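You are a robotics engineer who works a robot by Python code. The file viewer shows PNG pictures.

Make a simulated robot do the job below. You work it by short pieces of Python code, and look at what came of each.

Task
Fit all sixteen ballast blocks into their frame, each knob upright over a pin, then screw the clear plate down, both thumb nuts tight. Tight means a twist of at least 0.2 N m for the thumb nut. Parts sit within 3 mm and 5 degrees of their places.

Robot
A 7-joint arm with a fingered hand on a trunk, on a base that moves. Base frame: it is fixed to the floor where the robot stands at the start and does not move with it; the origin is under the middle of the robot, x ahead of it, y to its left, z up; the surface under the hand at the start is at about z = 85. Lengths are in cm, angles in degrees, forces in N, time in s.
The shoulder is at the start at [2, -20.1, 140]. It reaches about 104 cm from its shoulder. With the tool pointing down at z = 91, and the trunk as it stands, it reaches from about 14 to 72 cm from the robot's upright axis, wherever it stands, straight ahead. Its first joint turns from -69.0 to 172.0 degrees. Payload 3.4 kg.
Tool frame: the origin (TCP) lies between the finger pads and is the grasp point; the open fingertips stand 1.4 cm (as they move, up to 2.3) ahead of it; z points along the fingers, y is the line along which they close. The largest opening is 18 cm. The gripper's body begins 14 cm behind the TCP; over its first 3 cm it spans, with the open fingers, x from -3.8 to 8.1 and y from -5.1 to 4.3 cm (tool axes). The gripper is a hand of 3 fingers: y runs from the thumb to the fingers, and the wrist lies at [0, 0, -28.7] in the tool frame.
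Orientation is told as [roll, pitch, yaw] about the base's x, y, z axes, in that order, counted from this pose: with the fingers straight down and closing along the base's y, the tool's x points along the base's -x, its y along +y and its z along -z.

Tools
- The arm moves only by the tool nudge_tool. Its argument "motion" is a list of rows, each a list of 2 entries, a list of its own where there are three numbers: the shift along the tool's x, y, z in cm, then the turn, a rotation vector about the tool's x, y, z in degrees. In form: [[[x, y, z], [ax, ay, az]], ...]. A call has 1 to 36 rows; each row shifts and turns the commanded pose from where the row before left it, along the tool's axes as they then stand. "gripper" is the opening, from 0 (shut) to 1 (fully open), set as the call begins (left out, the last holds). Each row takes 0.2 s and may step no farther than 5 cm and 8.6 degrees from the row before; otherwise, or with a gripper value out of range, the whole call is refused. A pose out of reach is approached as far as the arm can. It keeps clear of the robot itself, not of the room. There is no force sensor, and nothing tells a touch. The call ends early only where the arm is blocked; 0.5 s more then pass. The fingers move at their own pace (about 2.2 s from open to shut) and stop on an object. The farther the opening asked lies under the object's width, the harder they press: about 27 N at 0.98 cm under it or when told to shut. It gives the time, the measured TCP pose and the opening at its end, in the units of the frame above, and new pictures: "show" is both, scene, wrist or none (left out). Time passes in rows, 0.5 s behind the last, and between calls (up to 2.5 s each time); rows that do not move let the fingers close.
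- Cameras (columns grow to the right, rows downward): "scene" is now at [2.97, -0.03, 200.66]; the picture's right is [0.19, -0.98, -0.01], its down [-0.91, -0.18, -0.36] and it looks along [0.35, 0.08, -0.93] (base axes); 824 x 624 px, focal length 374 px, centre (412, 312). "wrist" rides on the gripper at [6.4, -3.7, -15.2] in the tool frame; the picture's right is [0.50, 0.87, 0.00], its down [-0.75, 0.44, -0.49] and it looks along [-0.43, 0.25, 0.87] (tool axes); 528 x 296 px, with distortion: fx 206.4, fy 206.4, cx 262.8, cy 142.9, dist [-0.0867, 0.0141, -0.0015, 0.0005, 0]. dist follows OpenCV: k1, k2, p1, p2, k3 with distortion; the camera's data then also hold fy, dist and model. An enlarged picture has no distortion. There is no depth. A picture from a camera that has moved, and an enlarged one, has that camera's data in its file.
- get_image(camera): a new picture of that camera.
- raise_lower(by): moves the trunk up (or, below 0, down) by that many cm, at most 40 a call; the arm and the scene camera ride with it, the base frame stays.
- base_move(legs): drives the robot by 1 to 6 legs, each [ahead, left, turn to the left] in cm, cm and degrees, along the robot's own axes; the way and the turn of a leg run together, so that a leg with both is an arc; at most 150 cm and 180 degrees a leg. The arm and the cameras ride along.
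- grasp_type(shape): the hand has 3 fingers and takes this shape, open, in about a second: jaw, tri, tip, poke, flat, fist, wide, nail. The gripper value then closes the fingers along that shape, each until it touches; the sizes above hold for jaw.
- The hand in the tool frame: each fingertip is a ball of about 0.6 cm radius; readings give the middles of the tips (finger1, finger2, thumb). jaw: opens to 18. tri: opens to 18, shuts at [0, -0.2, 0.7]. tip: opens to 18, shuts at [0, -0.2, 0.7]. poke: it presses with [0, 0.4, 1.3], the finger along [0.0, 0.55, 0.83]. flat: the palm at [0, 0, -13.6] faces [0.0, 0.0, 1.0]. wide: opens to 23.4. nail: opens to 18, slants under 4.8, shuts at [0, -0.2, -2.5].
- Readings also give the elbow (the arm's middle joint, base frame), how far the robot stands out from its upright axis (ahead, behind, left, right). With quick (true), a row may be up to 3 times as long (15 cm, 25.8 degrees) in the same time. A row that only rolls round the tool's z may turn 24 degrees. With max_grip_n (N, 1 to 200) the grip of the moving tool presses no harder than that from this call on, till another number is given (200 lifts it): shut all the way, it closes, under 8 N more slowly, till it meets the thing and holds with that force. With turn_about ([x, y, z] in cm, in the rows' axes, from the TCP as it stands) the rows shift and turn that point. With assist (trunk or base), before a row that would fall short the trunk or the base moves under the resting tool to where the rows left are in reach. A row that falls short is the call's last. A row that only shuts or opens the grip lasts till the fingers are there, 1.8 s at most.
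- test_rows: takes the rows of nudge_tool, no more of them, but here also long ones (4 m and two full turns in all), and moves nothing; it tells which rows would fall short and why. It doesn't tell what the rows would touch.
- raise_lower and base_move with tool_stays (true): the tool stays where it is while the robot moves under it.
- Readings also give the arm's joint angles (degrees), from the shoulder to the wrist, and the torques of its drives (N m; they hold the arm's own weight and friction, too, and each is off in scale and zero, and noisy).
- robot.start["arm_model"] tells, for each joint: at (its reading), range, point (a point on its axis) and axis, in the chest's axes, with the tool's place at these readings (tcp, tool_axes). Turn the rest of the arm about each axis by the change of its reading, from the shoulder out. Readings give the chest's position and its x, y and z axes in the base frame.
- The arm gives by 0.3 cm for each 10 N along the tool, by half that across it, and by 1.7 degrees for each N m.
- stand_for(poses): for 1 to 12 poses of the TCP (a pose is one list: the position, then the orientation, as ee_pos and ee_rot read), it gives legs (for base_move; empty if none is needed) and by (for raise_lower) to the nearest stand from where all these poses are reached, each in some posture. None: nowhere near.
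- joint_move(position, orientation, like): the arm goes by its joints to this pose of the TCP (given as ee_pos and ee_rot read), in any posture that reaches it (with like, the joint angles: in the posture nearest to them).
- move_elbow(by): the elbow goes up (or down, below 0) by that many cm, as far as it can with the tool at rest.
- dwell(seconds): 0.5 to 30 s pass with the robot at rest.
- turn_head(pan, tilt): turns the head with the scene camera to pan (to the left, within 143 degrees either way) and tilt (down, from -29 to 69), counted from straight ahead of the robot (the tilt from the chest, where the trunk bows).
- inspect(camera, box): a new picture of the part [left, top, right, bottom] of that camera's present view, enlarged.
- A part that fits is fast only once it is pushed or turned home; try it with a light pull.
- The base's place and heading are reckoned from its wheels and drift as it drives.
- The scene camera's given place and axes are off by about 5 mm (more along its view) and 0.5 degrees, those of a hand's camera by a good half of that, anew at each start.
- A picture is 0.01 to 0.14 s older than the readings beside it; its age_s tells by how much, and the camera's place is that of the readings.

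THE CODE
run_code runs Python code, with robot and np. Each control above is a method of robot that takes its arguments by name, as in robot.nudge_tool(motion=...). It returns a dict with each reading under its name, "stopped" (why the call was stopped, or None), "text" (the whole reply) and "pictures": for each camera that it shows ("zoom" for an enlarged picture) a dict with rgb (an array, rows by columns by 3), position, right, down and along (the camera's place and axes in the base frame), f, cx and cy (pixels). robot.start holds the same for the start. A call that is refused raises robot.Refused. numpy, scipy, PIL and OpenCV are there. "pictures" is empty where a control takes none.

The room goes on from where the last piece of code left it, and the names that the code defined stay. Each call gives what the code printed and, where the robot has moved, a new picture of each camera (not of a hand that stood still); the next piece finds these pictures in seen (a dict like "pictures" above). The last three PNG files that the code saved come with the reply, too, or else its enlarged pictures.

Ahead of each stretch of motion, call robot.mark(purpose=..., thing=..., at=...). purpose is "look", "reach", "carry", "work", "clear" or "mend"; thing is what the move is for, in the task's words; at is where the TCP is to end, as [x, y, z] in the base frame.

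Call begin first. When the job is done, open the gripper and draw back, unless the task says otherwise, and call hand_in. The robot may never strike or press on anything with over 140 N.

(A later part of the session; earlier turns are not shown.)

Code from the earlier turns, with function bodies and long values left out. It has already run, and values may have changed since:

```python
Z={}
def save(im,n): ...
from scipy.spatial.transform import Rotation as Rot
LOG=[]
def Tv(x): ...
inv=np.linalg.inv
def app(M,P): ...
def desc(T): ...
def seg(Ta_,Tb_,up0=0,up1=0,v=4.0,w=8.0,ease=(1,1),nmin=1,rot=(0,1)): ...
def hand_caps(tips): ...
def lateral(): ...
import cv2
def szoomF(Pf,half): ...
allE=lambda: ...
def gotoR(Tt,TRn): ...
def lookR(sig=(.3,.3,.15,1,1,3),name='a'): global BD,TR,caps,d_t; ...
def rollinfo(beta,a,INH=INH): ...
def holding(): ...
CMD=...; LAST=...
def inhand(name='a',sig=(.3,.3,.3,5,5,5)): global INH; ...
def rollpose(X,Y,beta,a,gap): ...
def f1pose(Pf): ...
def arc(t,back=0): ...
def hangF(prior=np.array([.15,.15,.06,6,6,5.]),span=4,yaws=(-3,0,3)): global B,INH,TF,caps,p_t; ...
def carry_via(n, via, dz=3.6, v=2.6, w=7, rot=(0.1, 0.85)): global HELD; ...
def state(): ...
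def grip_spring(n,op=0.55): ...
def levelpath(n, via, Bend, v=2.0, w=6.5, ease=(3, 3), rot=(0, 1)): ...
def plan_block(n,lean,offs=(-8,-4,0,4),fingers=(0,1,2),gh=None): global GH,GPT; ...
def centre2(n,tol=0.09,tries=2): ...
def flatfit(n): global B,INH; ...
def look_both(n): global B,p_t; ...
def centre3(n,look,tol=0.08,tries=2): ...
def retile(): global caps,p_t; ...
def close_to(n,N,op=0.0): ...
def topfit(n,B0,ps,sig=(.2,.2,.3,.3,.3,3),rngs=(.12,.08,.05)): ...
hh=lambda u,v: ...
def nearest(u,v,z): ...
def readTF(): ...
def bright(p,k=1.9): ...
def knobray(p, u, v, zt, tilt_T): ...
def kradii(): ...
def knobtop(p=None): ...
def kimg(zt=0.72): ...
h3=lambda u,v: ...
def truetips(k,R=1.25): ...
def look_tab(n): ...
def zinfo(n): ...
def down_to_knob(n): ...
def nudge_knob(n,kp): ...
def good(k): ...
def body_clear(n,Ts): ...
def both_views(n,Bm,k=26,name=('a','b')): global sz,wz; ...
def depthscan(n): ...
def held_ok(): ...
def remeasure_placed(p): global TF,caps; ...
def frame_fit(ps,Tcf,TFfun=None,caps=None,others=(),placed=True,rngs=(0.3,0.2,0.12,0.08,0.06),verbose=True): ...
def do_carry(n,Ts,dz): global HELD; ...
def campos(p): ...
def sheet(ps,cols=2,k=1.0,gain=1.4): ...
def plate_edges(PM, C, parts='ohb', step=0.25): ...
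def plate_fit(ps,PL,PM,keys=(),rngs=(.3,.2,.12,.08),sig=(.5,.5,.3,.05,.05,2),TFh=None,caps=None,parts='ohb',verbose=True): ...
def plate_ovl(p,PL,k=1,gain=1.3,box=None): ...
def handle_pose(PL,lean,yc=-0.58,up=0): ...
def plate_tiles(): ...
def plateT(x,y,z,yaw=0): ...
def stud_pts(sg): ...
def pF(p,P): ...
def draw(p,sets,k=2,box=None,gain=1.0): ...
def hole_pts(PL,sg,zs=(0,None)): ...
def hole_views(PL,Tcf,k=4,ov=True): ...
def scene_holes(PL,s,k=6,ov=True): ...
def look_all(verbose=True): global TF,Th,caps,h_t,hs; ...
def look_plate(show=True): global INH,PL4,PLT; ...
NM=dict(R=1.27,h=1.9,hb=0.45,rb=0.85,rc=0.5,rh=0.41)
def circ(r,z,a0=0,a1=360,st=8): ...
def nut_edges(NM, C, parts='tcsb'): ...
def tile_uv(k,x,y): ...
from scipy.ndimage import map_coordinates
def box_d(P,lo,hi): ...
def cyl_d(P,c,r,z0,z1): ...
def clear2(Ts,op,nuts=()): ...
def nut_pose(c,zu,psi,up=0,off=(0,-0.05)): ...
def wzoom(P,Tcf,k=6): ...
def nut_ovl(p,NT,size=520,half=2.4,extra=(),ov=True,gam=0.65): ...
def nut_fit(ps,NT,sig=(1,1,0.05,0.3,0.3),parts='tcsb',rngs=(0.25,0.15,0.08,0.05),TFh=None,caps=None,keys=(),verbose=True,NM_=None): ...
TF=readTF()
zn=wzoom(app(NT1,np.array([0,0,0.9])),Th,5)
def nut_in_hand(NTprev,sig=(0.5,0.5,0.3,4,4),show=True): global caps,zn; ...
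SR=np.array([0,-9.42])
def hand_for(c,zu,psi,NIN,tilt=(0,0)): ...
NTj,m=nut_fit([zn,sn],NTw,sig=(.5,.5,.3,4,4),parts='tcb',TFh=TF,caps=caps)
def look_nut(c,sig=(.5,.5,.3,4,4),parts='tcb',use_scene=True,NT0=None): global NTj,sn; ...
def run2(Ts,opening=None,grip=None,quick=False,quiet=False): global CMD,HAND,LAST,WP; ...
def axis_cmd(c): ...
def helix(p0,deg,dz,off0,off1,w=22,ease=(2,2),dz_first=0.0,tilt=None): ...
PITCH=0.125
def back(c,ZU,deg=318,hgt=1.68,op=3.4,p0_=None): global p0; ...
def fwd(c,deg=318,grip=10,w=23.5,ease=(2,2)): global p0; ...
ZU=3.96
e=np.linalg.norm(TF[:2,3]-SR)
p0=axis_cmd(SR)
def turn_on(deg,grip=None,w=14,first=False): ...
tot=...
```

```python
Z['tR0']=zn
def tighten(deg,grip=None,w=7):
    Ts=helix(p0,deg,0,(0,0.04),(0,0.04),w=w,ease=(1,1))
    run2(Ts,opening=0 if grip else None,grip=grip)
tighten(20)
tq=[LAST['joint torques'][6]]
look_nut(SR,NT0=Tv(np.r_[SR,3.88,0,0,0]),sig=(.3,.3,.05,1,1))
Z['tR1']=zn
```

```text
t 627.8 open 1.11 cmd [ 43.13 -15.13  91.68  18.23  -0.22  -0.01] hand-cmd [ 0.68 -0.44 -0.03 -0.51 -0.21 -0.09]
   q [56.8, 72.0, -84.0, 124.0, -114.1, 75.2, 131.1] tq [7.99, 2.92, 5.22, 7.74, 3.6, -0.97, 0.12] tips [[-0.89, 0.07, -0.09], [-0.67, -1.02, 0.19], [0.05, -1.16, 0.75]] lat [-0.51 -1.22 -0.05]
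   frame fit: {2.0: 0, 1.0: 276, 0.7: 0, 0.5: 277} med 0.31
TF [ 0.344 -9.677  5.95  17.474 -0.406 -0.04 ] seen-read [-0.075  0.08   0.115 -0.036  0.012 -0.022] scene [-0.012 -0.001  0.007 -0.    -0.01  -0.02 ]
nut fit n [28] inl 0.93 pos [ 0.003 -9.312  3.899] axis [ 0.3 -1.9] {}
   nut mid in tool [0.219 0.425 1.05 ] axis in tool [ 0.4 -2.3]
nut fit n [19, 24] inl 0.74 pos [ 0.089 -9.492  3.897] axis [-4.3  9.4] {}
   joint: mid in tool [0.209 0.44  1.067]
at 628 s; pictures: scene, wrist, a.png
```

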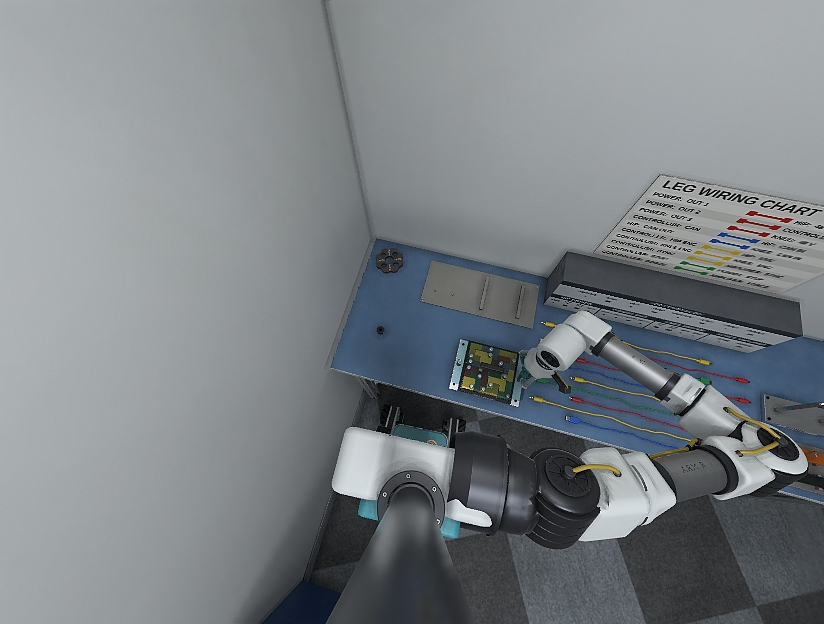

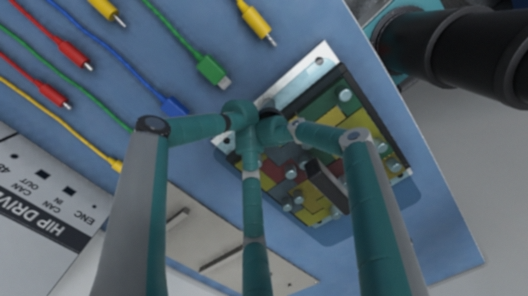

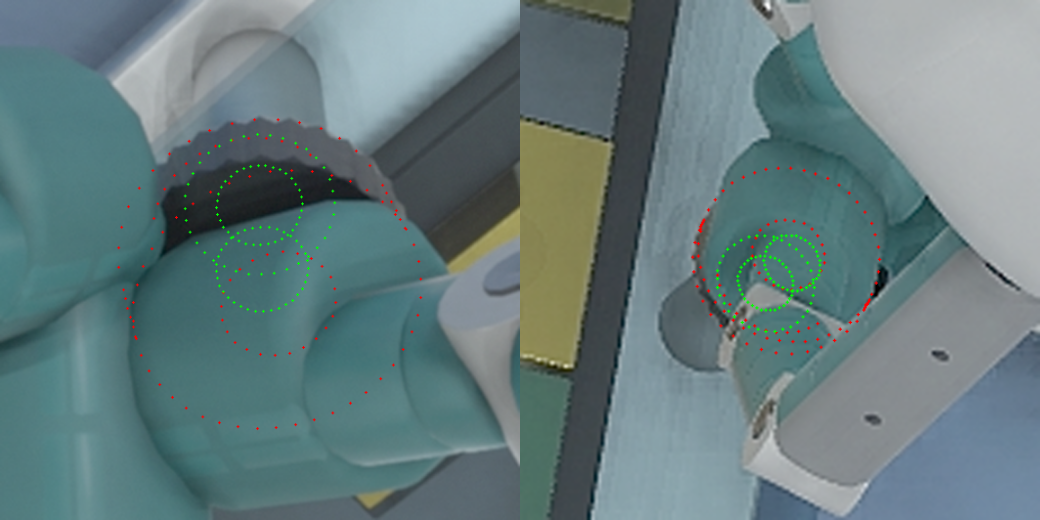

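```python
robot.mark(purpose='mend',thing='right thumb nut',at=[float(x) for x in CMD[:3,3]])
c0=CMD.copy()
T1=c0.copy(); T1[2,3]+=0.35
T2=c0.copy(); T2[2,3]+=0.45
keep=CMD.copy(); CMD=T2
p0n=p0+np.array([0.05,0.03])
H=helix(p0n,-122,-0.45,(0,0.04),(0,0.04),w=23,ease=(1,2))
CMD=keep
Ts=[T1,T2,T2.copy()]+H
for T in Ts: print(np.round(desc(T),2))
run2(Ts,opening=4.0)
look_nut(SR,NT0=Tv(np.r_[SR,3.88,0,0,0]),sig=(.3,.3,.1,1,1))
Z['tR2']=zn
```

```text
[ 43.13 -15.13  92.03  18.23  -0.22  -0.01]
[ 43.13 -15.13  92.13  18.23  -0.22  -0.01]
[ 43.13 -15.13  92.13  18.23  -0.22  -0.01]
[ 43.16 -15.12  92.09  29.32  -0.22  -0.01]
[ 43.19 -15.1   92.01  51.51  -0.22  -0.01]
[ 43.21 -15.07  91.93  73.69  -0.22  -0.01]
[ 43.21 -15.06  91.85  95.87  -0.22  -0.01]
[ 43.21 -15.04  91.77 118.05  -0.22  -0.01]
[ 43.2  -15.04  91.71 132.84  -0.22  -0.01]
[ 43.2  -15.03  91.68 140.23  -0.22  -0.01]
t 630.3 open 4.05 cmd [ 43.2  -15.03  91.68 140.23  -0.22  -0.01] hand-cmd [ 0.24 -0.04  0.03  0.09 -0.    0.06]
   q [63.5, 71.6, -92.2, 123.8, -113.3, 72.8, 9.8] tq [11.53, 5.42, 6.97, 2.72, 0.78, -0.08, 0.03] tips [[2.31, 1.28, 0.72], [-2.3, 1.25, 0.71], [0.03, -2.79, 0.78]] lat [ 0.05 -0.07 -0.03]
   frame fit: {2.0: 0, 1.0: 205, 0.7: 0, 0.5: 380} med 0.28
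TF [ -0.047  -9.325   5.956 140.252  -0.267   0.011] seen-read [-0.092 -0.063  0.067  0.132  0.001 -0.06 ] scene [-0.012  0.003  0.008 -0.002 -0.007  0.004]
nut fit n [97] inl 0.82 pos [ 0.082 -9.459  4.043] axis [-0.4 -1.1] {}
   nut mid in tool [0.191 0.036 0.914] axis in tool [0.6 1.3]
nut fit n [73, 75] inl 0.68 pos [ 0.005 -9.422  3.878] axis [ 0.1 -1.3] {}
   joint: mid in tool [0.115 0.055 1.079]
at 630 s; pictures: scene, wrist, a.png
```

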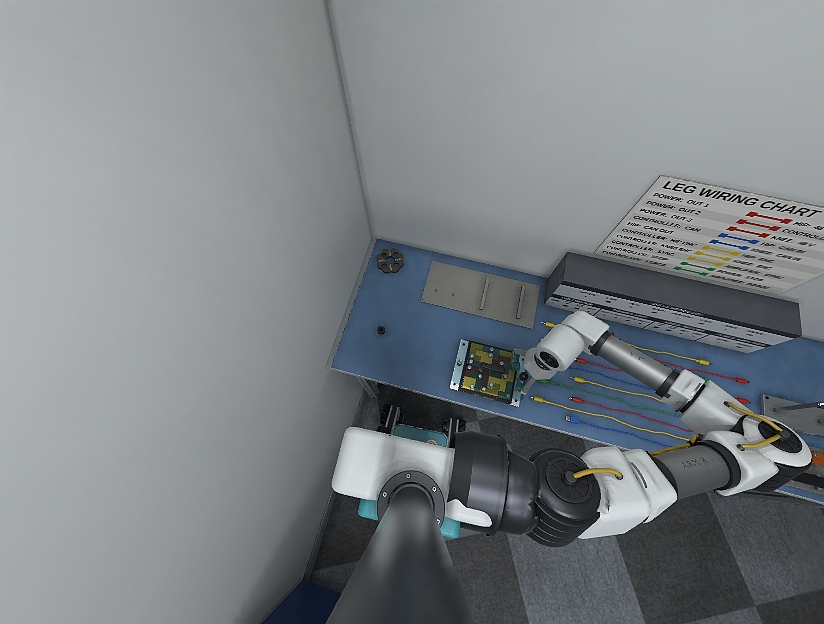

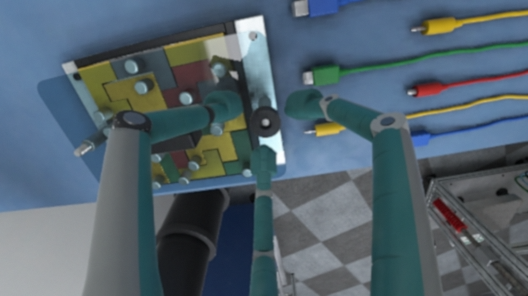

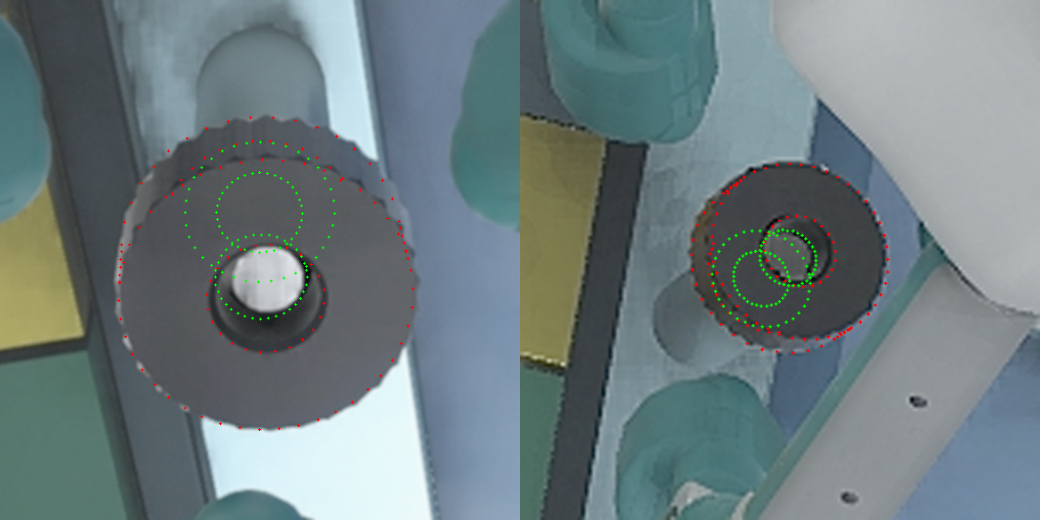

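```python
robot.mark(purpose='work',thing='right thumb nut',at=[float(x) for x in CMD[:3,3]-np.array([0,0,0.55])])
tg=CMD@Tv(np.array([-0.3,0,0.55,0,0,0]))
run2(seg(CMD,tg,v=0.3,w=1,ease=(1,1)))
look_nut(SR,NT0=Tv(np.r_[SR,3.88,0,0,0]),sig=(.3,.3,.1,1,1))
Z['tR3']=zn
```

```text
t 631.9 open 4.03 cmd [ 42.97 -14.84  91.13 140.23  -0.22  -0.01] hand-cmd [ 0.31  0.02 -0.03 -0.09  0.17 -0.01]
   q [62.8, 71.2, -92.5, 123.5, -114.0, 72.2, 10.2] tq [10.73, 5.78, 7.39, 2.29, 0.64, -0.17, 0.03] tips [[2.31, 1.28, 0.72], [-2.3, 1.25, 0.71], [0.03, -2.79, 0.78]] lat [ 0.05 -0.07 -0.03]
   frame fit: {2.0: 0, 1.0: 190, 0.7: 0, 0.5: 382} med 0.25
TF [ -0.278  -9.155   5.3   139.939  -0.198   0.108] seen-read [-0.157 -0.145  0.015  0.006 -0.103  0.108] scene [-0.013  0.004  0.008 -0.001 -0.008 -0.005]
nut fit n [97] inl 0.8 pos [ 0.043 -9.386  4.003] axis [-0.2 -1.7] {}
   nut mid in tool [ 0.41  -0.006  0.297] axis in tool [0.9 1.7]
nut fit n [85, 62] inl 0.72 pos [ 0.02  -9.386  3.943] axis [-0.4 -1.3] {}
   joint: mid in tool [0.386 0.005 0.357]
at 632 s; pictures: scene, wrist, a.png
```

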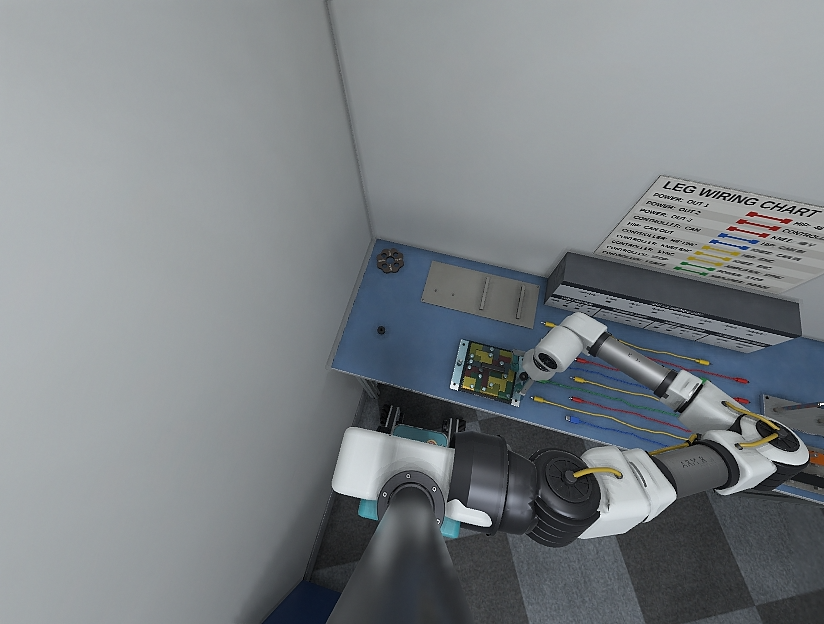

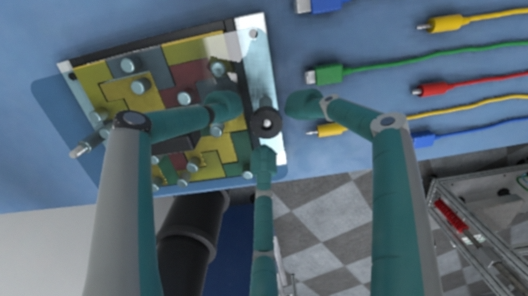

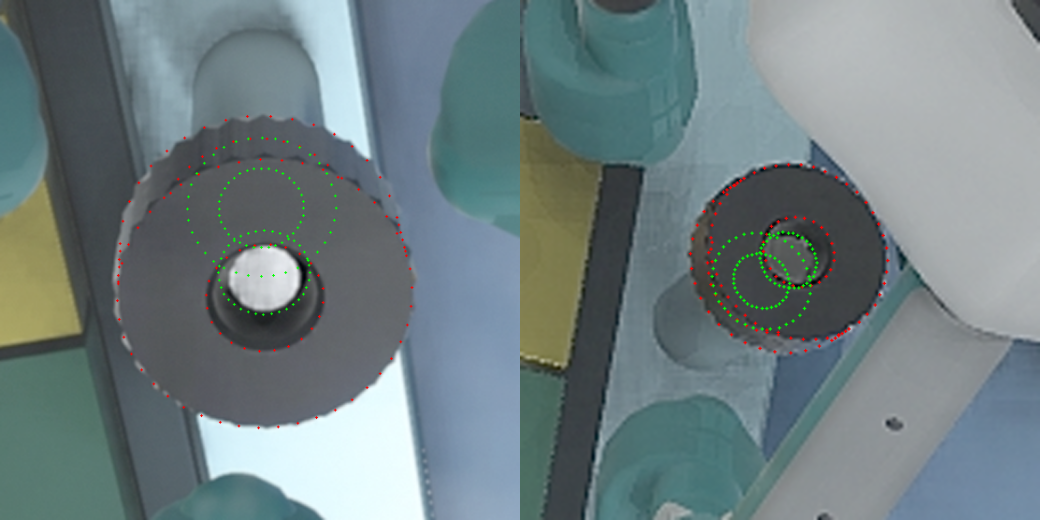

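```python
def knurl(p,c,zu,TFh):
    # phase of the teeth on the body's lower rim, in frame axes
    NT=Tv(np.r_[c,zu,0,0,0])
    T,_=nut_fit([p],NT,sig=(.3,.3,.002,.02,.02),TFh=TFh,caps=hand_caps(LAST['fingertips']),verbose=False)
    C=app(inv(p['Tcf']@T),np.zeros(3)); az=np.degrees(np.arctan2(C[1],C[0]))
    a=az+np.arange(-22,22,0.25); rr=np.arange(1.12,1.40,0.005); g=p['rgb'].astype(float).mean(2)
    A,R_=np.meshgrid(np.radians(a),rr,indexing='ij')
    uv=pF(p,app(T,np.c_[(R_*np.cos(A)).ravel(),(R_*np.sin(A)).ravel(),np.full(A.size,NM['hb'])]))
    V=map_coordinates(g,[uv[:,1],uv[:,0]],order=1).reshape(A.shape)
    V=V-V.mean(0); w=np.hanning(len(a))[:,None]
    best=None
    out={}
    for N in (30,32,34,36,38,40,42):
        cz=(V*w*np.exp(1j*N*np.radians(a))[:,None]).sum(0); out[N]=cz
    N=max(out,key=lambda k:np.abs(out[k]).max())
    cz=out[36]; j=np.argmax(np.abs(cz)); sg=np.sign(map_coordinates(g,[uv[:,1],uv[:,0]],order=1).reshape(A.shape)[:,:8].mean()-map_coordinates(g,[uv[:,1],uv[:,0]],order=1).reshape(A.shape)[:,-8:].mean())
    return N,round(float(np.degrees(np.angle(sg*cz[j]))/36%10),2),round(float(np.abs(cz[j])/len(a)),1),round(rr[j],3)
print(knurl(zn,SR,3.9,TF))
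OFF=(0.4,0.0)
p0=(CMD[:3,3]+CMD[:3,:3]@np.array([OFF[0],OFF[1],0]))[:2]
def tighten(deg,grip=None,w=7,first=False,off1=None):
    global OFF
    o1=OFF if off1 is None else off1
    Ts=([CMD.copy()] if first else [])+helix(p0,deg,0,OFF,o1,w=w,ease=(1,1)); OFF=o1
    run2(Ts,opening=0 if (grip or first) else None,grip=grip)
tighten(20,grip=14,first=True)
look_nut(SR,NT0=Tv(np.r_[SR,3.9,0,0,0]),sig=(.3,.3,.03,1,1))
print(knurl(zn,SR,3.9,TF))
```

```text
(30, 0.72, 3.3, np.float64(1.235))
t 633.6 open 2.26 cmd [ 43.07 -14.75  91.13 120.23  -0.22  -0.01] hand-cmd [ 0.28  0.16 -0.1   0.07 -0.01  0.22]
   q [60.9, 70.7, -90.2, 123.2, -114.1, 73.1, 29.9] tq [11.48, 6.84, 7.23, 2.24, 0.05, 0.49, 0.15] tips [[1.89, 0.96, 0.69], [-1.15, 0.74, 0.6], [0.04, -1.37, 0.59]] lat [ 0.11  0.07 -0.04]
   frame fit: {2.0: 0, 1.0: 192, 0.7: 0, 0.5: 360} med 0.33
TF [ -0.13   -8.855   5.283 120.236  -0.631   0.224] seen-read [-0.09  -0.08   0.076  0.136 -0.358 -0.026] scene [-0.004  0.006  0.008 -0.    -0.008  0.027]
nut fit n [83] inl 0.83 pos [ 0.003 -9.35   3.965] axis [ 0.4 -0.4] {}
   nut mid in tool [0.501 0.129 0.323] axis in tool [1.  0.3]
nut fit n [79, 13] inl 0.82 pos [-0.009 -9.367  3.952] axis [0.7 0.4] {}
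   joint: mid in tool [0.501 0.138 0.337]
(30, 8.33, 3.8, np.float64(1.25))
at 634 s; pictures: scene, wrist, a.png
```

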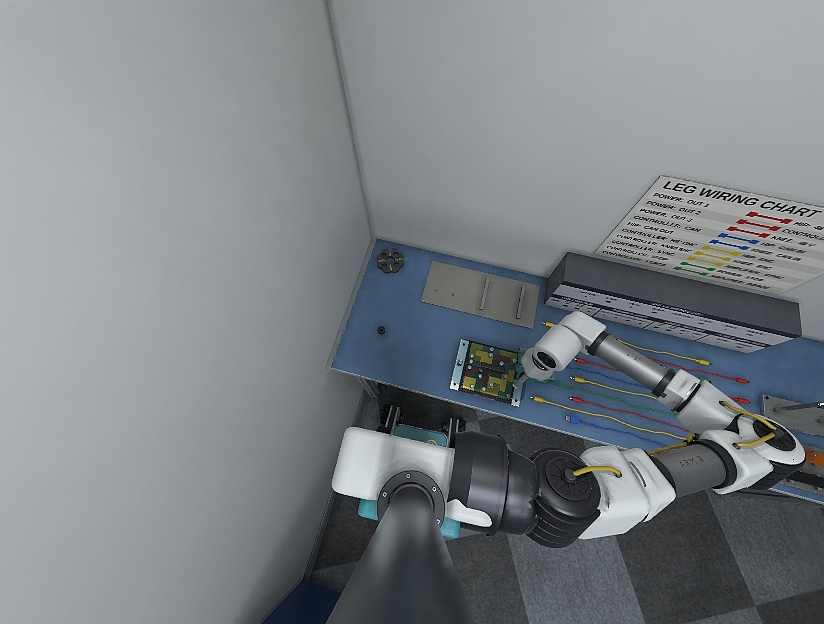

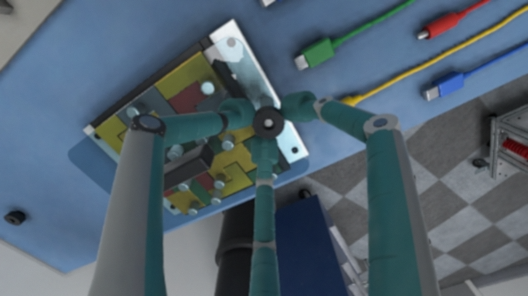

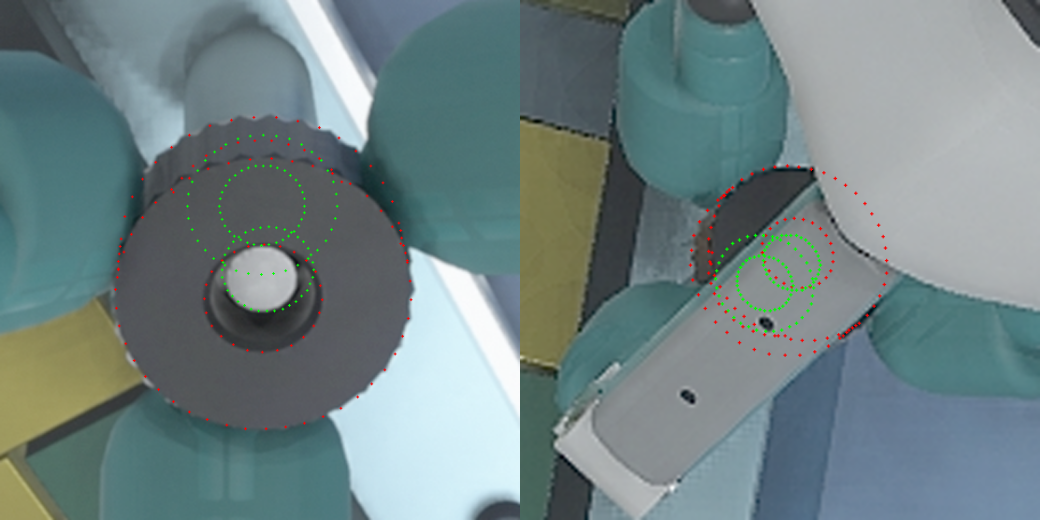

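```python
Z['tR4']=zn
def unwrap_rim(p,c,zu,span=70,z=None):
    NT=Tv(np.r_[c,zu,0,0,0])
    T,_=nut_fit([p],NT,sig=(.3,.3,.002,.02,.02),parts='tc',verbose=False)
    C=app(inv(p['Tcf']@T),np.zeros(3)); az=np.degrees(np.arctan2(C[1],C[0]))
    a=np.round(az)+np.arange(-span,span,0.25); rr=np.arange(1.05,1.45,0.005); g=p['rgb'].astype(float).mean(2)
    A,R_=np.meshgrid(np.radians(a),rr,indexing='ij')
    uv=pF(p,app(T,np.c_[(R_*np.cos(A)).ravel(),(R_*np.sin(A)).ravel(),np.full(A.size,NM['hb'] if z is None else z)]))
    V=map_coordinates(g,[uv[:,1],uv[:,0]],order=1).reshape(A.shape)
    return a,rr,V
rows=[]
for k in ('tR0','tR1','tR2','tR3','tR4'):
    a,rr,V=unwrap_rim(Z[k],SR,3.9)
    im=np.clip((V.T[::-1]-20)*2.2,0,255).astype(np.uint8); im=cv2.cvtColor(cv2.resize(im,None,fx=2,fy=2),cv2.COLOR_GRAY2RGB)
    for t in range(-400,400,10):
        if a[0]<=t<=a[-1]: x=int((t-a[0])*8); cv2.line(im,(x,0),(x,12),(255,0,0),1); cv2.putText(im,str(t),(x,24),0,0.4,(255,255,0),1)
    rows.append(im)
    m=abs(a-a.mean())<(55 if k in('tR2','tR3') else 22); j=(rr>1.2)&(rr<1.32); pr=V[m][:,j].mean(1); pr=pr-np.polyval(np.polyfit(a[m],pr,3),a[m])
    Ns=np.arange(24,44,0.25); cz=[np.sum(pr*np.hanning(m.sum())*np.exp(1j*N*np.radians(a[m]))) for N in Ns]
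    print(k,Ns[np.argmax(np.abs(cz))],[ (N,round(np.degrees(np.angle(np.sum(pr*np.hanning(m.sum())*np.exp(1j*N*np.radians(a[m])))))/N%(360/N),2)) for N in (30,32,36)])
save(np.vstack(rows),'a')
```

```text
tR0 29.25 [(30, np.float64(0.31)), (32, np.float64(4.49)), (36, np.float64(1.46))]
tR1 29.25 [(30, np.float64(8.63)), (32, np.float64(0.0)), (36, np.float64(5.57))]
tR2 29.75 [(30, np.float64(9.48)), (32, np.float64(8.23)), (36, np.float64(3.3))]
tR3 29.75 [(30, np.float64(9.41)), (32, np.float64(8.35)), (36, np.float64(2.94))]
tR4 29.25 [(30, np.float64(9.0)), (32, np.float64(6.88)), (36, np.float64(3.37))]
at 634 s; pictures: a.png
```

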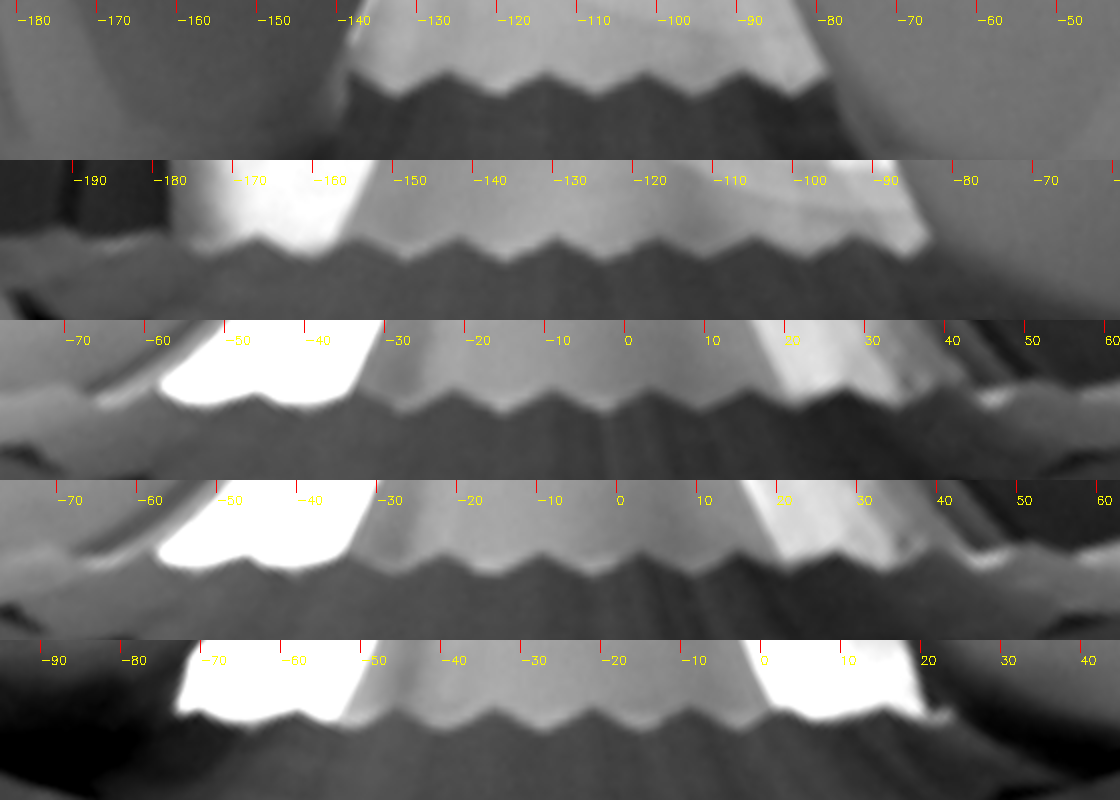

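```python
def phase(p,c,zu=3.9):
    a,rr,V=unwrap_rim(p,c,zu,span=30)
    m=abs(a-a.mean())<24; j=(rr>1.2)&(rr<1.31); pr=V[m][:,j].mean(1); pr=pr-np.polyval(np.polyfit(a[m],pr,2),a[m])
    sg=np.sign(V[m][:,(rr>1.1)&(rr<1.18)].mean()-V[m][:,(rr>1.33)].mean())
    cz=np.sum(sg*pr*np.hanning(m.sum())*np.exp(1j*29*np.radians(a[m])))
    return round(np.degrees(np.angle(cz))/29%(360/29),2),round(abs(cz)/m.sum(),1)
print([phase(Z[k],SR) for k in ('tR0','tR1','tR2','tR3','tR4')])
tighten(31,w=9)
look_nut(SR,NT0=Tv(np.r_[SR,3.9,0,0,0]),sig=(.3,.3,.03,1,1))
Z['tR5']=zn; print(phase(zn,SR))
```

```text
[(np.float64(10.41), np.float64(2.4)), (np.float64(7.19), np.float64(2.0)), (np.float64(3.57), np.float64(2.2)), (np.float64(3.25), np.float64(2.2)), (np.float64(3.98), np.float64(2.3))]
t 635.2 open 2.27 cmd [ 43.28 -14.7   91.13  89.23  -0.22  -0.01] hand-cmd [ 0.17  0.11 -0.13  0.36  0.14  0.25]
   q [58.8, 70.7, -88.2, 122.6, -114.4, 73.1, 60.0] tq [10.62, 8.79, 6.72, 1.82, 0.43, 0.79, 0.34] tips [[2.03, 0.89, 0.68], [-0.82, 1.02, 0.65], [0.04, -1.37, 0.59]] lat [ 0.24  0.47 -0.04]
   frame fit: {2.0: 0, 1.0: 251, 0.7: 0, 0.5: 603} med 0.3
TF [-0.    -8.747  5.125 89.206 -0.085  0.251] seen-read [-0.061  0.025 -0.059 -0.182  0.033 -0.045] scene [-0.009  0.005  0.008 -0.001 -0.008  0.018]
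nut fit n [75] inl 0.91 pos [-0.129 -9.354  3.895] axis [ 2.9 -0.3] {}
   nut mid in tool [0.613 0.069 0.232] axis in tool [ 0.3 -2.6]
nut fit n [72, 60] inl 0.66 pos [-0.027 -9.376  3.991] axis [-0.1 -0.6] {}
   joint: mid in tool [0.64  0.019 0.135]
(np.float64(3.63), np.float64(2.1))
at 635 s; pictures: scene, wrist, a.png
```

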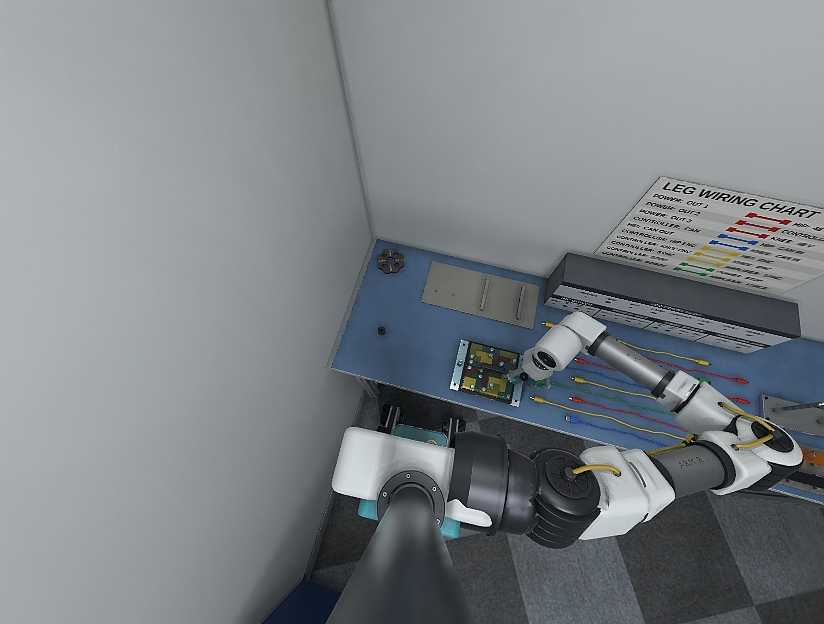

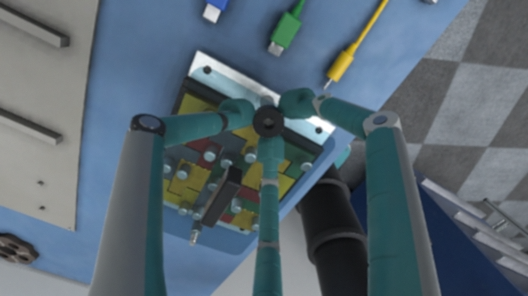

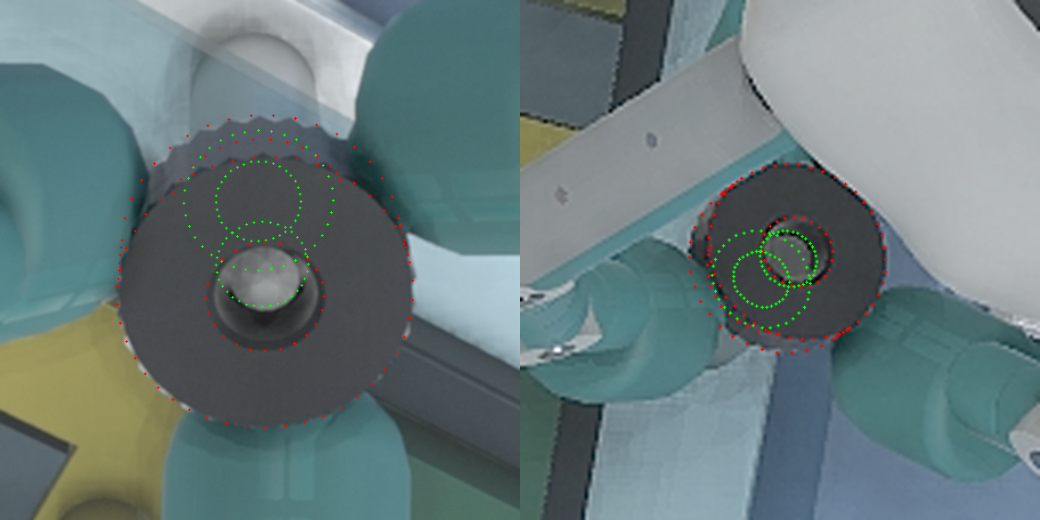

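```python
tighten(9,w=5)
look_nut(SR,NT0=Tv(np.r_[SR,3.9,0,0,0]),sig=(.3,.3,.03,.3,.3))
Z['tR6']=zn; print(phase(zn,SR))
```

```text
t 636.3 open 1.98 cmd [ 43.34 -14.7   91.13  80.23  -0.22  -0.01] hand-cmd [ 0.6  -0.46 -0.2   0.15 -0.29 -0.23]
   q [58.1, 70.6, -87.0, 122.6, -115.1, 73.8, 69.3] tq [7.22, 3.96, 5.2, 8.33, 3.81, -0.34, 0.21] tips [[1.75, 0.94, 0.71], [-0.51, -1.0, 0.23], [0.02, -1.02, 0.59]] lat [ 0.06 -1.12 -0.02]
   frame fit: {2.0: 0, 1.0: 283, 0.7: 0, 0.5: 730} med 0.22
TF [ 0.596 -9.327  5.183 80.126 -0.522 -0.164] seen-read [ 0.046  0.027  0.068 -0.045  0.027  0.007] scene [-0.003 -0.006  0.009 -0.001 -0.008  0.023]
nut fit n [67] inl 0.75 pos [-0.043 -9.419  3.911] axis [ 0.8 -0. ] {}
   nut mid in tool [0.196 0.601 0.271] axis in tool [ 0.4 -1. ]
nut fit n [59, 73] inl 0.6 pos [ 0.007 -9.391  3.925] axis [-0.3 -0.9] {}
   joint: mid in tool [0.177 0.573 0.257]
(np.float64(3.38), np.float64(2.3))
at 636 s; pictures: scene, wrist, a.png
```

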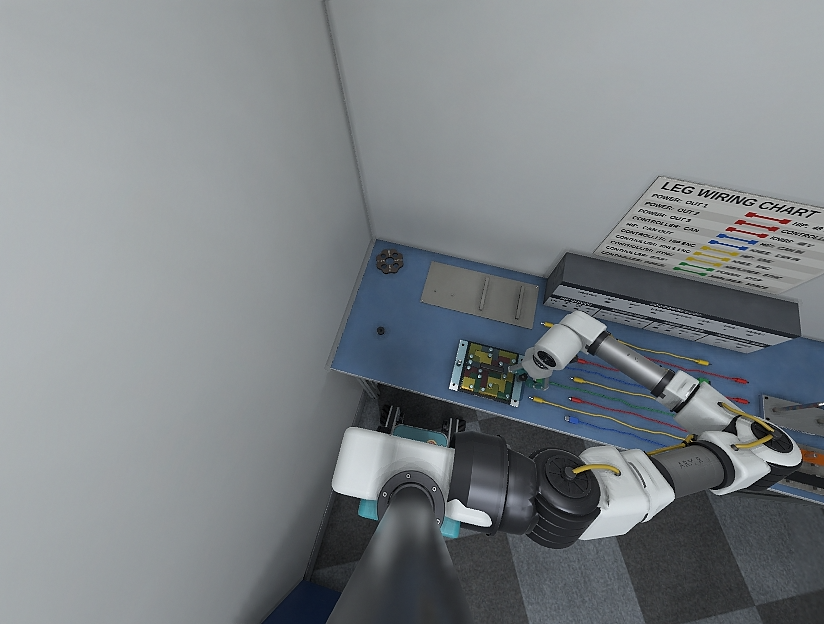

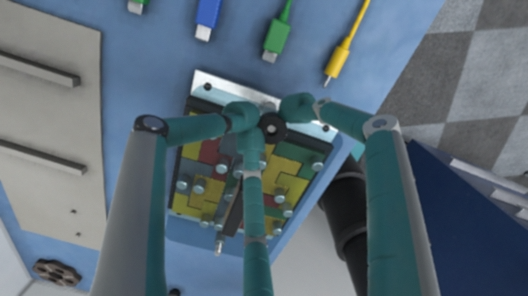

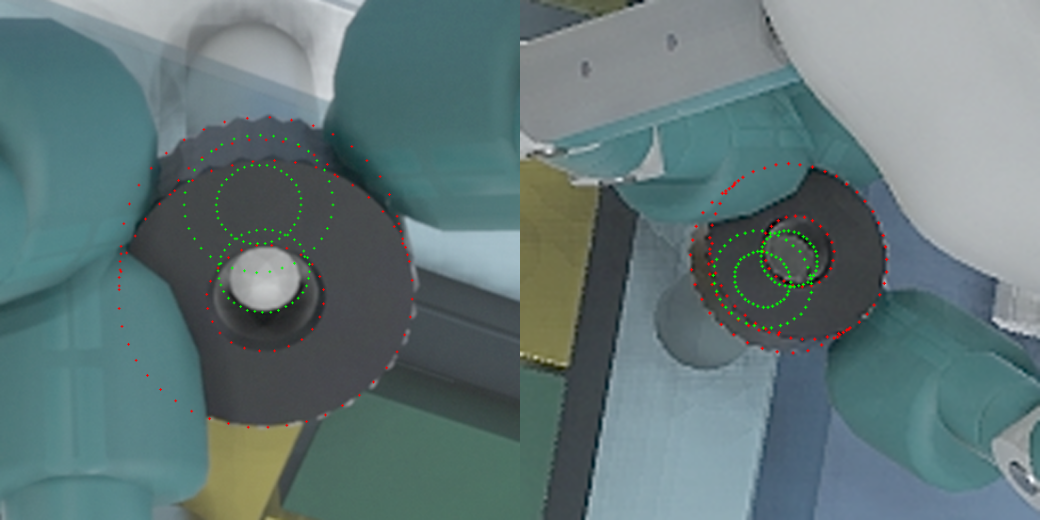

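```python
R_=[r for r in LOG if 'joint angles' in r]
q=np.array([r['joint angles'] for r in R_]); tq=np.array([r['joint torques'] for r in R_]); er=np.array([r['ee_rot'] for r in R_]); tt=np.array([r['time_s'] for r in R_])
dq=np.r_[0,np.diff(q[:,6])]
vert=(np.abs(er[:,:2]).max(1)<2.5)&(tt<577)
for nm,m in (('cw',dq>5),('ccw',dq<-5),('still',abs(dq)<0.3),('cw small',(dq>0.3)&(dq<5)),('ccw small',(dq<-0.3)&(dq>-5))):
    m=m&vert; print(nm,m.sum(),round(tq[m,6].mean(),3),round(tq[m,6].std(),3))
print('q5',tq[vert,4].mean(),tq[vert,4].std(),'q6',tq[vert,5].mean(),tq[vert,5].std())
for r in R_[-22:]:
    print(r['time_s'],r['ee_rot'],r['opening'],r['joint torques'][4:],r['fingertips'])
print(robot.start['text'][:3000])
```

```text
cw 17 0.072 0.044
ccw 20 0.069 0.04
still 68 0.062 0.032
cw small 17 0.078 0.039
ccw small 12 0.034 0.048
q5 0.7763432835820896 0.14212954488605314 q6 -0.07134328358208954 0.10546125443134562
576.4 [0.1, 0.1, -51.8] 2.3 [0.76, -0.08, 0.1] [[1.46, 0.94, 0.67], [-1.36, 0.94, 0.69], [-0.08, -1.61, 0.68]]
577.3 [0.1, 0.2, -51.9] 2.32 [0.71, -0.16, 0.09] [[1.46, 0.94, 0.67], [-1.49, 0.79, 0.63], [-0.02, -1.6, 0.7]]
578.8 [0.1, 0.2, -51.9] 2.28 [1.24, 0.22, 0.1] [[1.42, 1.06, 0.73], [-1.46, 0.96, 0.69], [0.0, -1.52, 0.61]]
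579.8 [0.1, 0.2, -51.9] 2.29 [0.9, -0.43, 0.16] [[1.36, 0.87, 0.55], [-1.46, 0.96, 0.69], [0.05, -1.56, 0.62]]
583.7 [-0.3, 0.2, -9.9] 2.38 [1.11, -0.24, 0.14] [[1.36, 0.87, 0.55], [-1.35, 0.87, 0.57], [0.05, -1.56, 0.62]]
588.5 [0.0, 0.0, -52.0] 3.5 [0.81, 0.0, 0.08] [[1.93, 1.2, 0.72], [-2.06, 1.22, 0.66], [0.02, -2.27, 0.68]]
593.3 [-0.1, 0.2, -9.8] 2.29 [0.75, 0.27, 0.17] [[1.48, 0.95, 0.69], [-1.48, 0.88, 0.73], [0.09, -1.57, 0.52]]
598.1 [-0.1, 0.1, -51.7] 3.27 [0.77, -0.05, 0.03] [[2.1, 1.2, 0.71], [-2.01, 1.2, 0.68], [-0.03, -2.23, 0.85]]
602.7 [-0.2, 0.2, -9.7] 2.17 [1.25, -0.54, 0.19] [[1.46, 0.75, 0.63], [-1.47, 0.9, 0.61], [-0.01, -1.45, 0.7]]
607.5 [-0.2, 0.2, -51.7] 3.4 [0.77, -0.03, 0.09] [[1.95, 1.04, 0.78], [-2.01, 1.13, 0.68], [0.02, -2.32, 0.71]]
613.0 [0.0, 0.2, -9.7] 2.2 [1.42, 0.28, 0.11] [[1.43, 0.75, 0.71], [-1.37, 0.92, 0.71], [-0.03, -1.63, 0.57]]
617.9 [-0.2, 0.0, -51.6] 3.23 [0.79, -0.05, 0.08] [[1.99, 1.12, 0.84], [-1.9, 1.21, 0.78], [-0.04, -2.28, 0.85]]
620.9 [-0.1, -0.2, -141.6] 2.17 [0.83, 0.37, 0.12] [[1.51, 0.85, 0.7], [-1.34, 0.85, 0.66], [0.05, -1.46, 0.61]]
622.7 [0.0, -0.5, 158.2] 2.18 [1.0, 0.58, 0.04] [[1.51, 0.87, 0.67], [-1.42, 0.8, 0.68], [0.05, -1.46, 0.61]]
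624.5 [0.0, 0.1, 98.3] 2.18 [1.06, 1.02, 0.15] [[1.55, 0.75, 0.74], [-1.37, 0.94, 0.73], [0.05, -1.46, 0.61]]
626.3 [0.0, 0.2, 38.3] 2.12 [1.01, -0.9, 0.28] [[1.3, 0.36, 0.57], [-1.17, 1.44, 0.78], [0.03, -1.6, 0.72]]
627.8 [-0.5, -0.2, 17.7] 1.11 [3.6, -0.97, 0.12] [[-0.89, 0.07, -0.09], [-0.67, -1.02, 0.19], [0.05, -1.16, 0.75]]
630.3 [0.2, 0.1, 140.3] 4.05 [0.78, -0.08, 0.03] [[2.31, 1.28, 0.72], [-2.3, 1.25, 0.71], [0.03, -2.79, 0.78]]
631.9 [0.2, 0.0, 140.2] 4.03 [0.64, -0.17, 0.03] [[2.31, 1.28, 0.72], [-2.3, 1.25, 0.71], [0.03, -2.79, 0.78]]
633.6 [0.4, 0.1, 120.3] 2.26 [0.05, 0.49, 0.15] [[1.89, 0.96, 0.69], [-1.15, 0.74, 0.6], [0.04, -1.37, 0.59]]
635.2 [0.2, 0.2, 89.5] 2.27 [0.43, 0.79, 0.34] [[2.03, 0.89, 0.68], [-0.82, 1.02, 0.65], [0.04, -1.37, 0.59]]
636.3 [-0.3, 0.4, 80.4] 1.98 [3.81, -0.34, 0.21] [[1.75, 0.94, 0.71], [-0.51, -1.0, 0.23], [0.02, -1.02, 0.59]]
time_s: 0.0
ee_pos: [35.18, -38.92, 119.12]
ee_rot: [0.1, 0.1, 0.1]
opening: 17.97
shape: jaw
fingertips: [[8.28, 4.81, 0.7], [-8.33, 4.84, 0.74], [-0.02, -9.66, 0.64]]
joint angles: [1.7, 120.3, -9.5, 118.1, -65.7, 70.3, 110.8]
joint torques: [8.13, 15.27, 7.58, -3.73, 0.76, -0.04, 0.05]
elbow: [4.65, -53.51, 159.11]
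trunk travel left (down, up): [-50.6, 3.7]
robot x, y, heading: [0.48, -0.26, -0.1]
stands out: [44.4, 28.5, 26.5, 62.7]
chest position: [0.29, -0.79, 140.09]
chest axes: [[1.0, 0.0, -0.0023], [0.0, 1.0, 0.0057], [0.0023, -0.0057, 1.0]]
head pan, tilt: [11.2, 68.8]
at 636 s; pictures: none, as the robot has not moved
```

```python
AM=robot.start['arm_model']; print(AM)
```

```text
{'at': [1.66, 120.27, -9.52, 118.06, -65.75, 70.28, 110.78], 'range': [[-66.0, 170.0], [-23.0, 147.0], [-147.0, 147.0], [2.0, 144.0], [-164.0, 164.0], [-115.0, 115.0], [-172.0, 172.0]], 'point': [[1.81, -11.81, 0.13], [1.81, -19.3, 0.17], [1.63, -29.24, 6.04], [4.4, -52.7, 19.38], [15.86, -51.5, 16.81], [34.79, -37.31, 8.56], [34.8, -37.37, 3.06]], 'axis': [[0.0, -1.0, 0.0057], [-0.9995, -0.0002, -0.0303], [-0.0153, -0.8608, 0.5087], [0.1396, 0.502, 0.8536], [0.8809, 0.3308, -0.3386], [-0.355, 0.9348, -0.0105], [0.0026, -0.0102, -0.9999]], 'slides': [False, False, False, False, False, False, False], 'tcp': [34.86, -37.6, -20.16], 'tool_axes': [[-1.0, -0.0002, -0.0026], [-0.0002, 0.9999, -0.0102], [0.0026, -0.0102, -0.9999]]}
at 636 s; pictures: none, as the robot has not moved
```

```python
def joints_in_tool(q):
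    M=np.eye(4); out=[]
    for i in range(7):
        a=np.array(AM['axis'][i]); a/=np.linalg.norm(a); p=np.array(AM['point'][i])
        out.append((M[:3,:3]@a,app(M,p)))
        Rm=Rot.from_rotvec(a*np.radians(q[i]-AM['at'][i])).as_matrix(); J=np.eye(4); J[:3,:3]=Rm; J[:3,3]=p-Rm@p; M=M@J
    Tt=np.eye(4); Tt[:3,:3]=np.array(AM['tool_axes']).T; Tt[:3,3]=AM['tcp']; Tt=M@Tt; Ti=inv(Tt)
    return [(Ti[:3,:3]@a,app(Ti,p)) for a,p in out]
def wrench(r,nut=(0,0),base=(0.77,-0.075,0.063)):
    J=joints_in_tool(r['joint angles'])[4:]; c=np.array([nut[0],nut[1],0.7])
    A=np.array([[*(np.cross(a,c-p)[:2]/100),a[2]] for a,p in J])
    return np.round(np.linalg.solve(A,np.array(r['joint torques'][4:])-np.array(base)),3)
byt={r['time_s']:r for r in R_}
for t,nut in ((578.8,(0,.15)),(583.7,(.04,.02)),(593.3,(.02,.07)),(602.7,(0,.1)),(613.0,(0,.03)),(620.9,(0,.1)),(622.7,(0,.12)),(624.5,(0,.15)),(626.3,(-.26,.02)),(627.8,(.21,.43)),(633.6,(.5,.13)),(635.2,(.62,.04)),(636.3,(.18,.58))):
    print(t,'F on nut (tool x,y), Tz',wrench(byt[t],nut))
```

```text
578.8 F on nut (tool x,y), Tz [ 1.213 -1.611  0.039]
583.7 F on nut (tool x,y), Tz [0.802 0.931 0.077]
593.3 F on nut (tool x,y), Tz [ 0.357 -1.121  0.107]
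602.7 F on nut (tool x,y), Tz [0.776 2.021 0.128]
613.0 F on nut (tool x,y), Tz [ 2.598 -0.234  0.048]
620.9 F on nut (tool x,y), Tz [-1.501  0.325  0.055]
622.7 F on nut (tool x,y), Tz [-1.328  2.052 -0.025]
624.5 F on nut (tool x,y), Tz [2.145 3.268 0.09 ]
626.3 F on nut (tool x,y), Tz [-2.465  1.413  0.22 ]
627.8 F on nut (tool x,y), Tz [4.095 9.321 0.055]
633.6 F on nut (tool x,y), Tz [3.138 0.41  0.089]
635.2 F on nut (tool x,y), Tz [3.192 0.35  0.276]
636.3 F on nut (tool x,y), Tz [-4.573  9.556  0.103]
at 636 s; pictures: none, as the robot has not moved
```

```python
ft=np.array([r['fingertips'] for r in R_])
A3=np.radians([30,150,270])
lat=ft[:,:,0]*np.sin(A3)-ft[:,:,1]*np.cos(A3); rad=ft[:,:,0]*np.cos(A3)+ft[:,:,1]*np.sin(A3)
print(np.abs(lat).max(0), lat.std(0))
for i in np.where(np.abs(lat).max(1)>0.25)[0]: print(tt[i],R_[i]['opening'],'lat',np.round(lat[i],2),'rad',np.round(rad[i],2),'z',ft[i,:,2])
print(hand_caps(LAST['fingertips'])[:8])
s=szoomF([0,-9.42,11],6); save((255*(s['rgb']/255.)**0.8).astype(np.uint8),'a')
```

```text
[1.053 1.239 0.11 ] [0.146 0.19  0.043]
31.7 0.0 lat [ 0.26 -0.17  0.02] rad [ 0.52  0.62 -0.09] z [0.73 0.78 0.35]
210.1 0.95 lat [0.2  0.42 0.03] rad [0.9  0.85 0.78] z [0.71 0.53 0.63]
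212.0 0.0 lat [-1.05 -1.05 -0.04] rad [-1.2  -0.54 -0.76] z [0.09 0.41 0.41]
270.0 0.94 lat [-0.08  0.32 -0.02] rad [0.88 0.79 0.98] z [0.78 0.75 0.57]
271.4 0.96 lat [-0.08  0.25 -0.02] rad [0.88 0.62 0.98] z [0.78 0.71 0.57]
275.4 0.0 lat [-0.93 -1.24  0.01] rad [-1.25 -0.47 -0.53] z [0.18 0.51 0.56]
296.9 0.0 lat [-0.25 -0.05 -0.05] rad [0.4  0.48 0.3 ] z [0.67 0.65 0.47]
298.7 0.0 lat [-0.25 -0.05 -0.05] rad [0.4  0.48 0.3 ] z [0.67 0.65 0.47]
301.1 0.0 lat [-0.25 -0.05 -0.05] rad [0.4  0.48 0.3 ] z [0.67 0.65 0.47]
317.7 1.71 lat [-0.32  0.19  0.06] rad [0.52 0.53 1.85] z [0.74 0.53 0.57]
319.1 1.71 lat [-0.32  0.19  0.06] rad [0.52 0.53 1.85] z [0.74 0.53 0.57]
319.9 1.73 lat [-0.32  0.19  0.06] rad [0.52 0.53 1.85] z [0.74 0.53 0.57]
325.9 1.7 lat [-0.32  0.19  0.06] rad [0.52 0.53 1.85] z [0.74 0.53 0.57]
327.5 1.7 lat [-0.32  0.19  0.06] rad [0.52 0.53 1.85] z [0.74 0.53 0.57]
328.8 1.69 lat [-0.32  0.19  0.06] rad [0.52 0.53 1.85] z [0.74 0.53 0.57]
367.8 0.0 lat [-0.88 -1.07 -0.05] rad [-1.24 -0.56 -0.47] z [0.1  0.4  0.37]
379.6 0.0 lat [-0.88 -1.07 -0.05] rad [-1.24 -0.56 -0.47] z [0.1  0.4  0.37]
386.8 0.0 lat [-0.88 -1.07 -0.05] rad [-1.24 -0.56 -0.47] z [0.1  0.4  0.37]
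400.6 2.13 lat [-0.26  0.18  0.02] rad [0.96 1.1  1.96] z [0.57 0.62 0.63]
401.4 1.88 lat [-0.25  0.19  0.01] rad [0.48 0.72 1.96] z [0.57 0.52 0.67]
556.6 1.51 lat [-0.21  0.27  0.04] rad [0.58 0.47 1.85] z [0.65 0.67 0.64]
560.2 1.51 lat [-0.21  0.27  0.04] rad [0.58 0.47 1.85] z [0.65 0.67 0.64]
561.3 1.51 lat [-0.21  0.27  0.04] rad [0.58 0.47 1.85] z [0.65 0.67 0.64]
562.7 1.51 lat [-0.21  0.27  0.04] rad [0.58 0.47 1.85] z [0.65 0.67 0.64]
564.1 1.46 lat [-0.21  0.27  0.04] rad [0.58 0.47 1.85] z [0.65 0.67 0.64]
626.3 2.12 lat [ 0.34  0.66 -0.03] rad [1.31 1.73 1.6 ] z [0.57 0.78 0.72]
627.8 1.11 lat [-0.51 -1.22 -0.05] rad [-0.74  0.07  1.16] z [-0.09  0.19  0.75]
635.2 2.27 lat [ 0.24  0.47 -0.04] rad [2.2  1.22 1.37] z [0.68 0.65 0.59]
636.3 1.98 lat [ 0.06 -1.12 -0.02] rad [ 1.99 -0.06  1.02] z [0.71 0.23 0.59]
[(array([1.75, 0.94, 0.71]), array([ 4.002,  2.24 , -2.79 ]), 0.62), (array([2.443, 1.34 , 0.674]), array([2.805, 1.549, 0.112]), 1.05), (array([ 4.002,  2.24 , -2.79 ]), array([ 5.278,  3.047, -7.8  ]), 0.85), (array([ 5.278,  3.047, -7.8  ]), array([  2.425,   1.4  , -15.5  ]), 1.05), (array([-0.51, -1.  ,  0.23]), array([-2.762,  0.3  , -3.27 ]), 0.62), (array([-1.203, -0.6  ,  0.194]), array([-1.565, -0.391, -0.368]), 1.05), (array([-2.762,  0.3  , -3.27 ]), array([-4.57 ,  2.638, -7.8  ]), 0.85), (array([-4.57 ,  2.638, -7.8  ]), array([ -2.425,   1.4  , -15.5  ]), 1.05)]
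at 636 s; pictures: a.png
```

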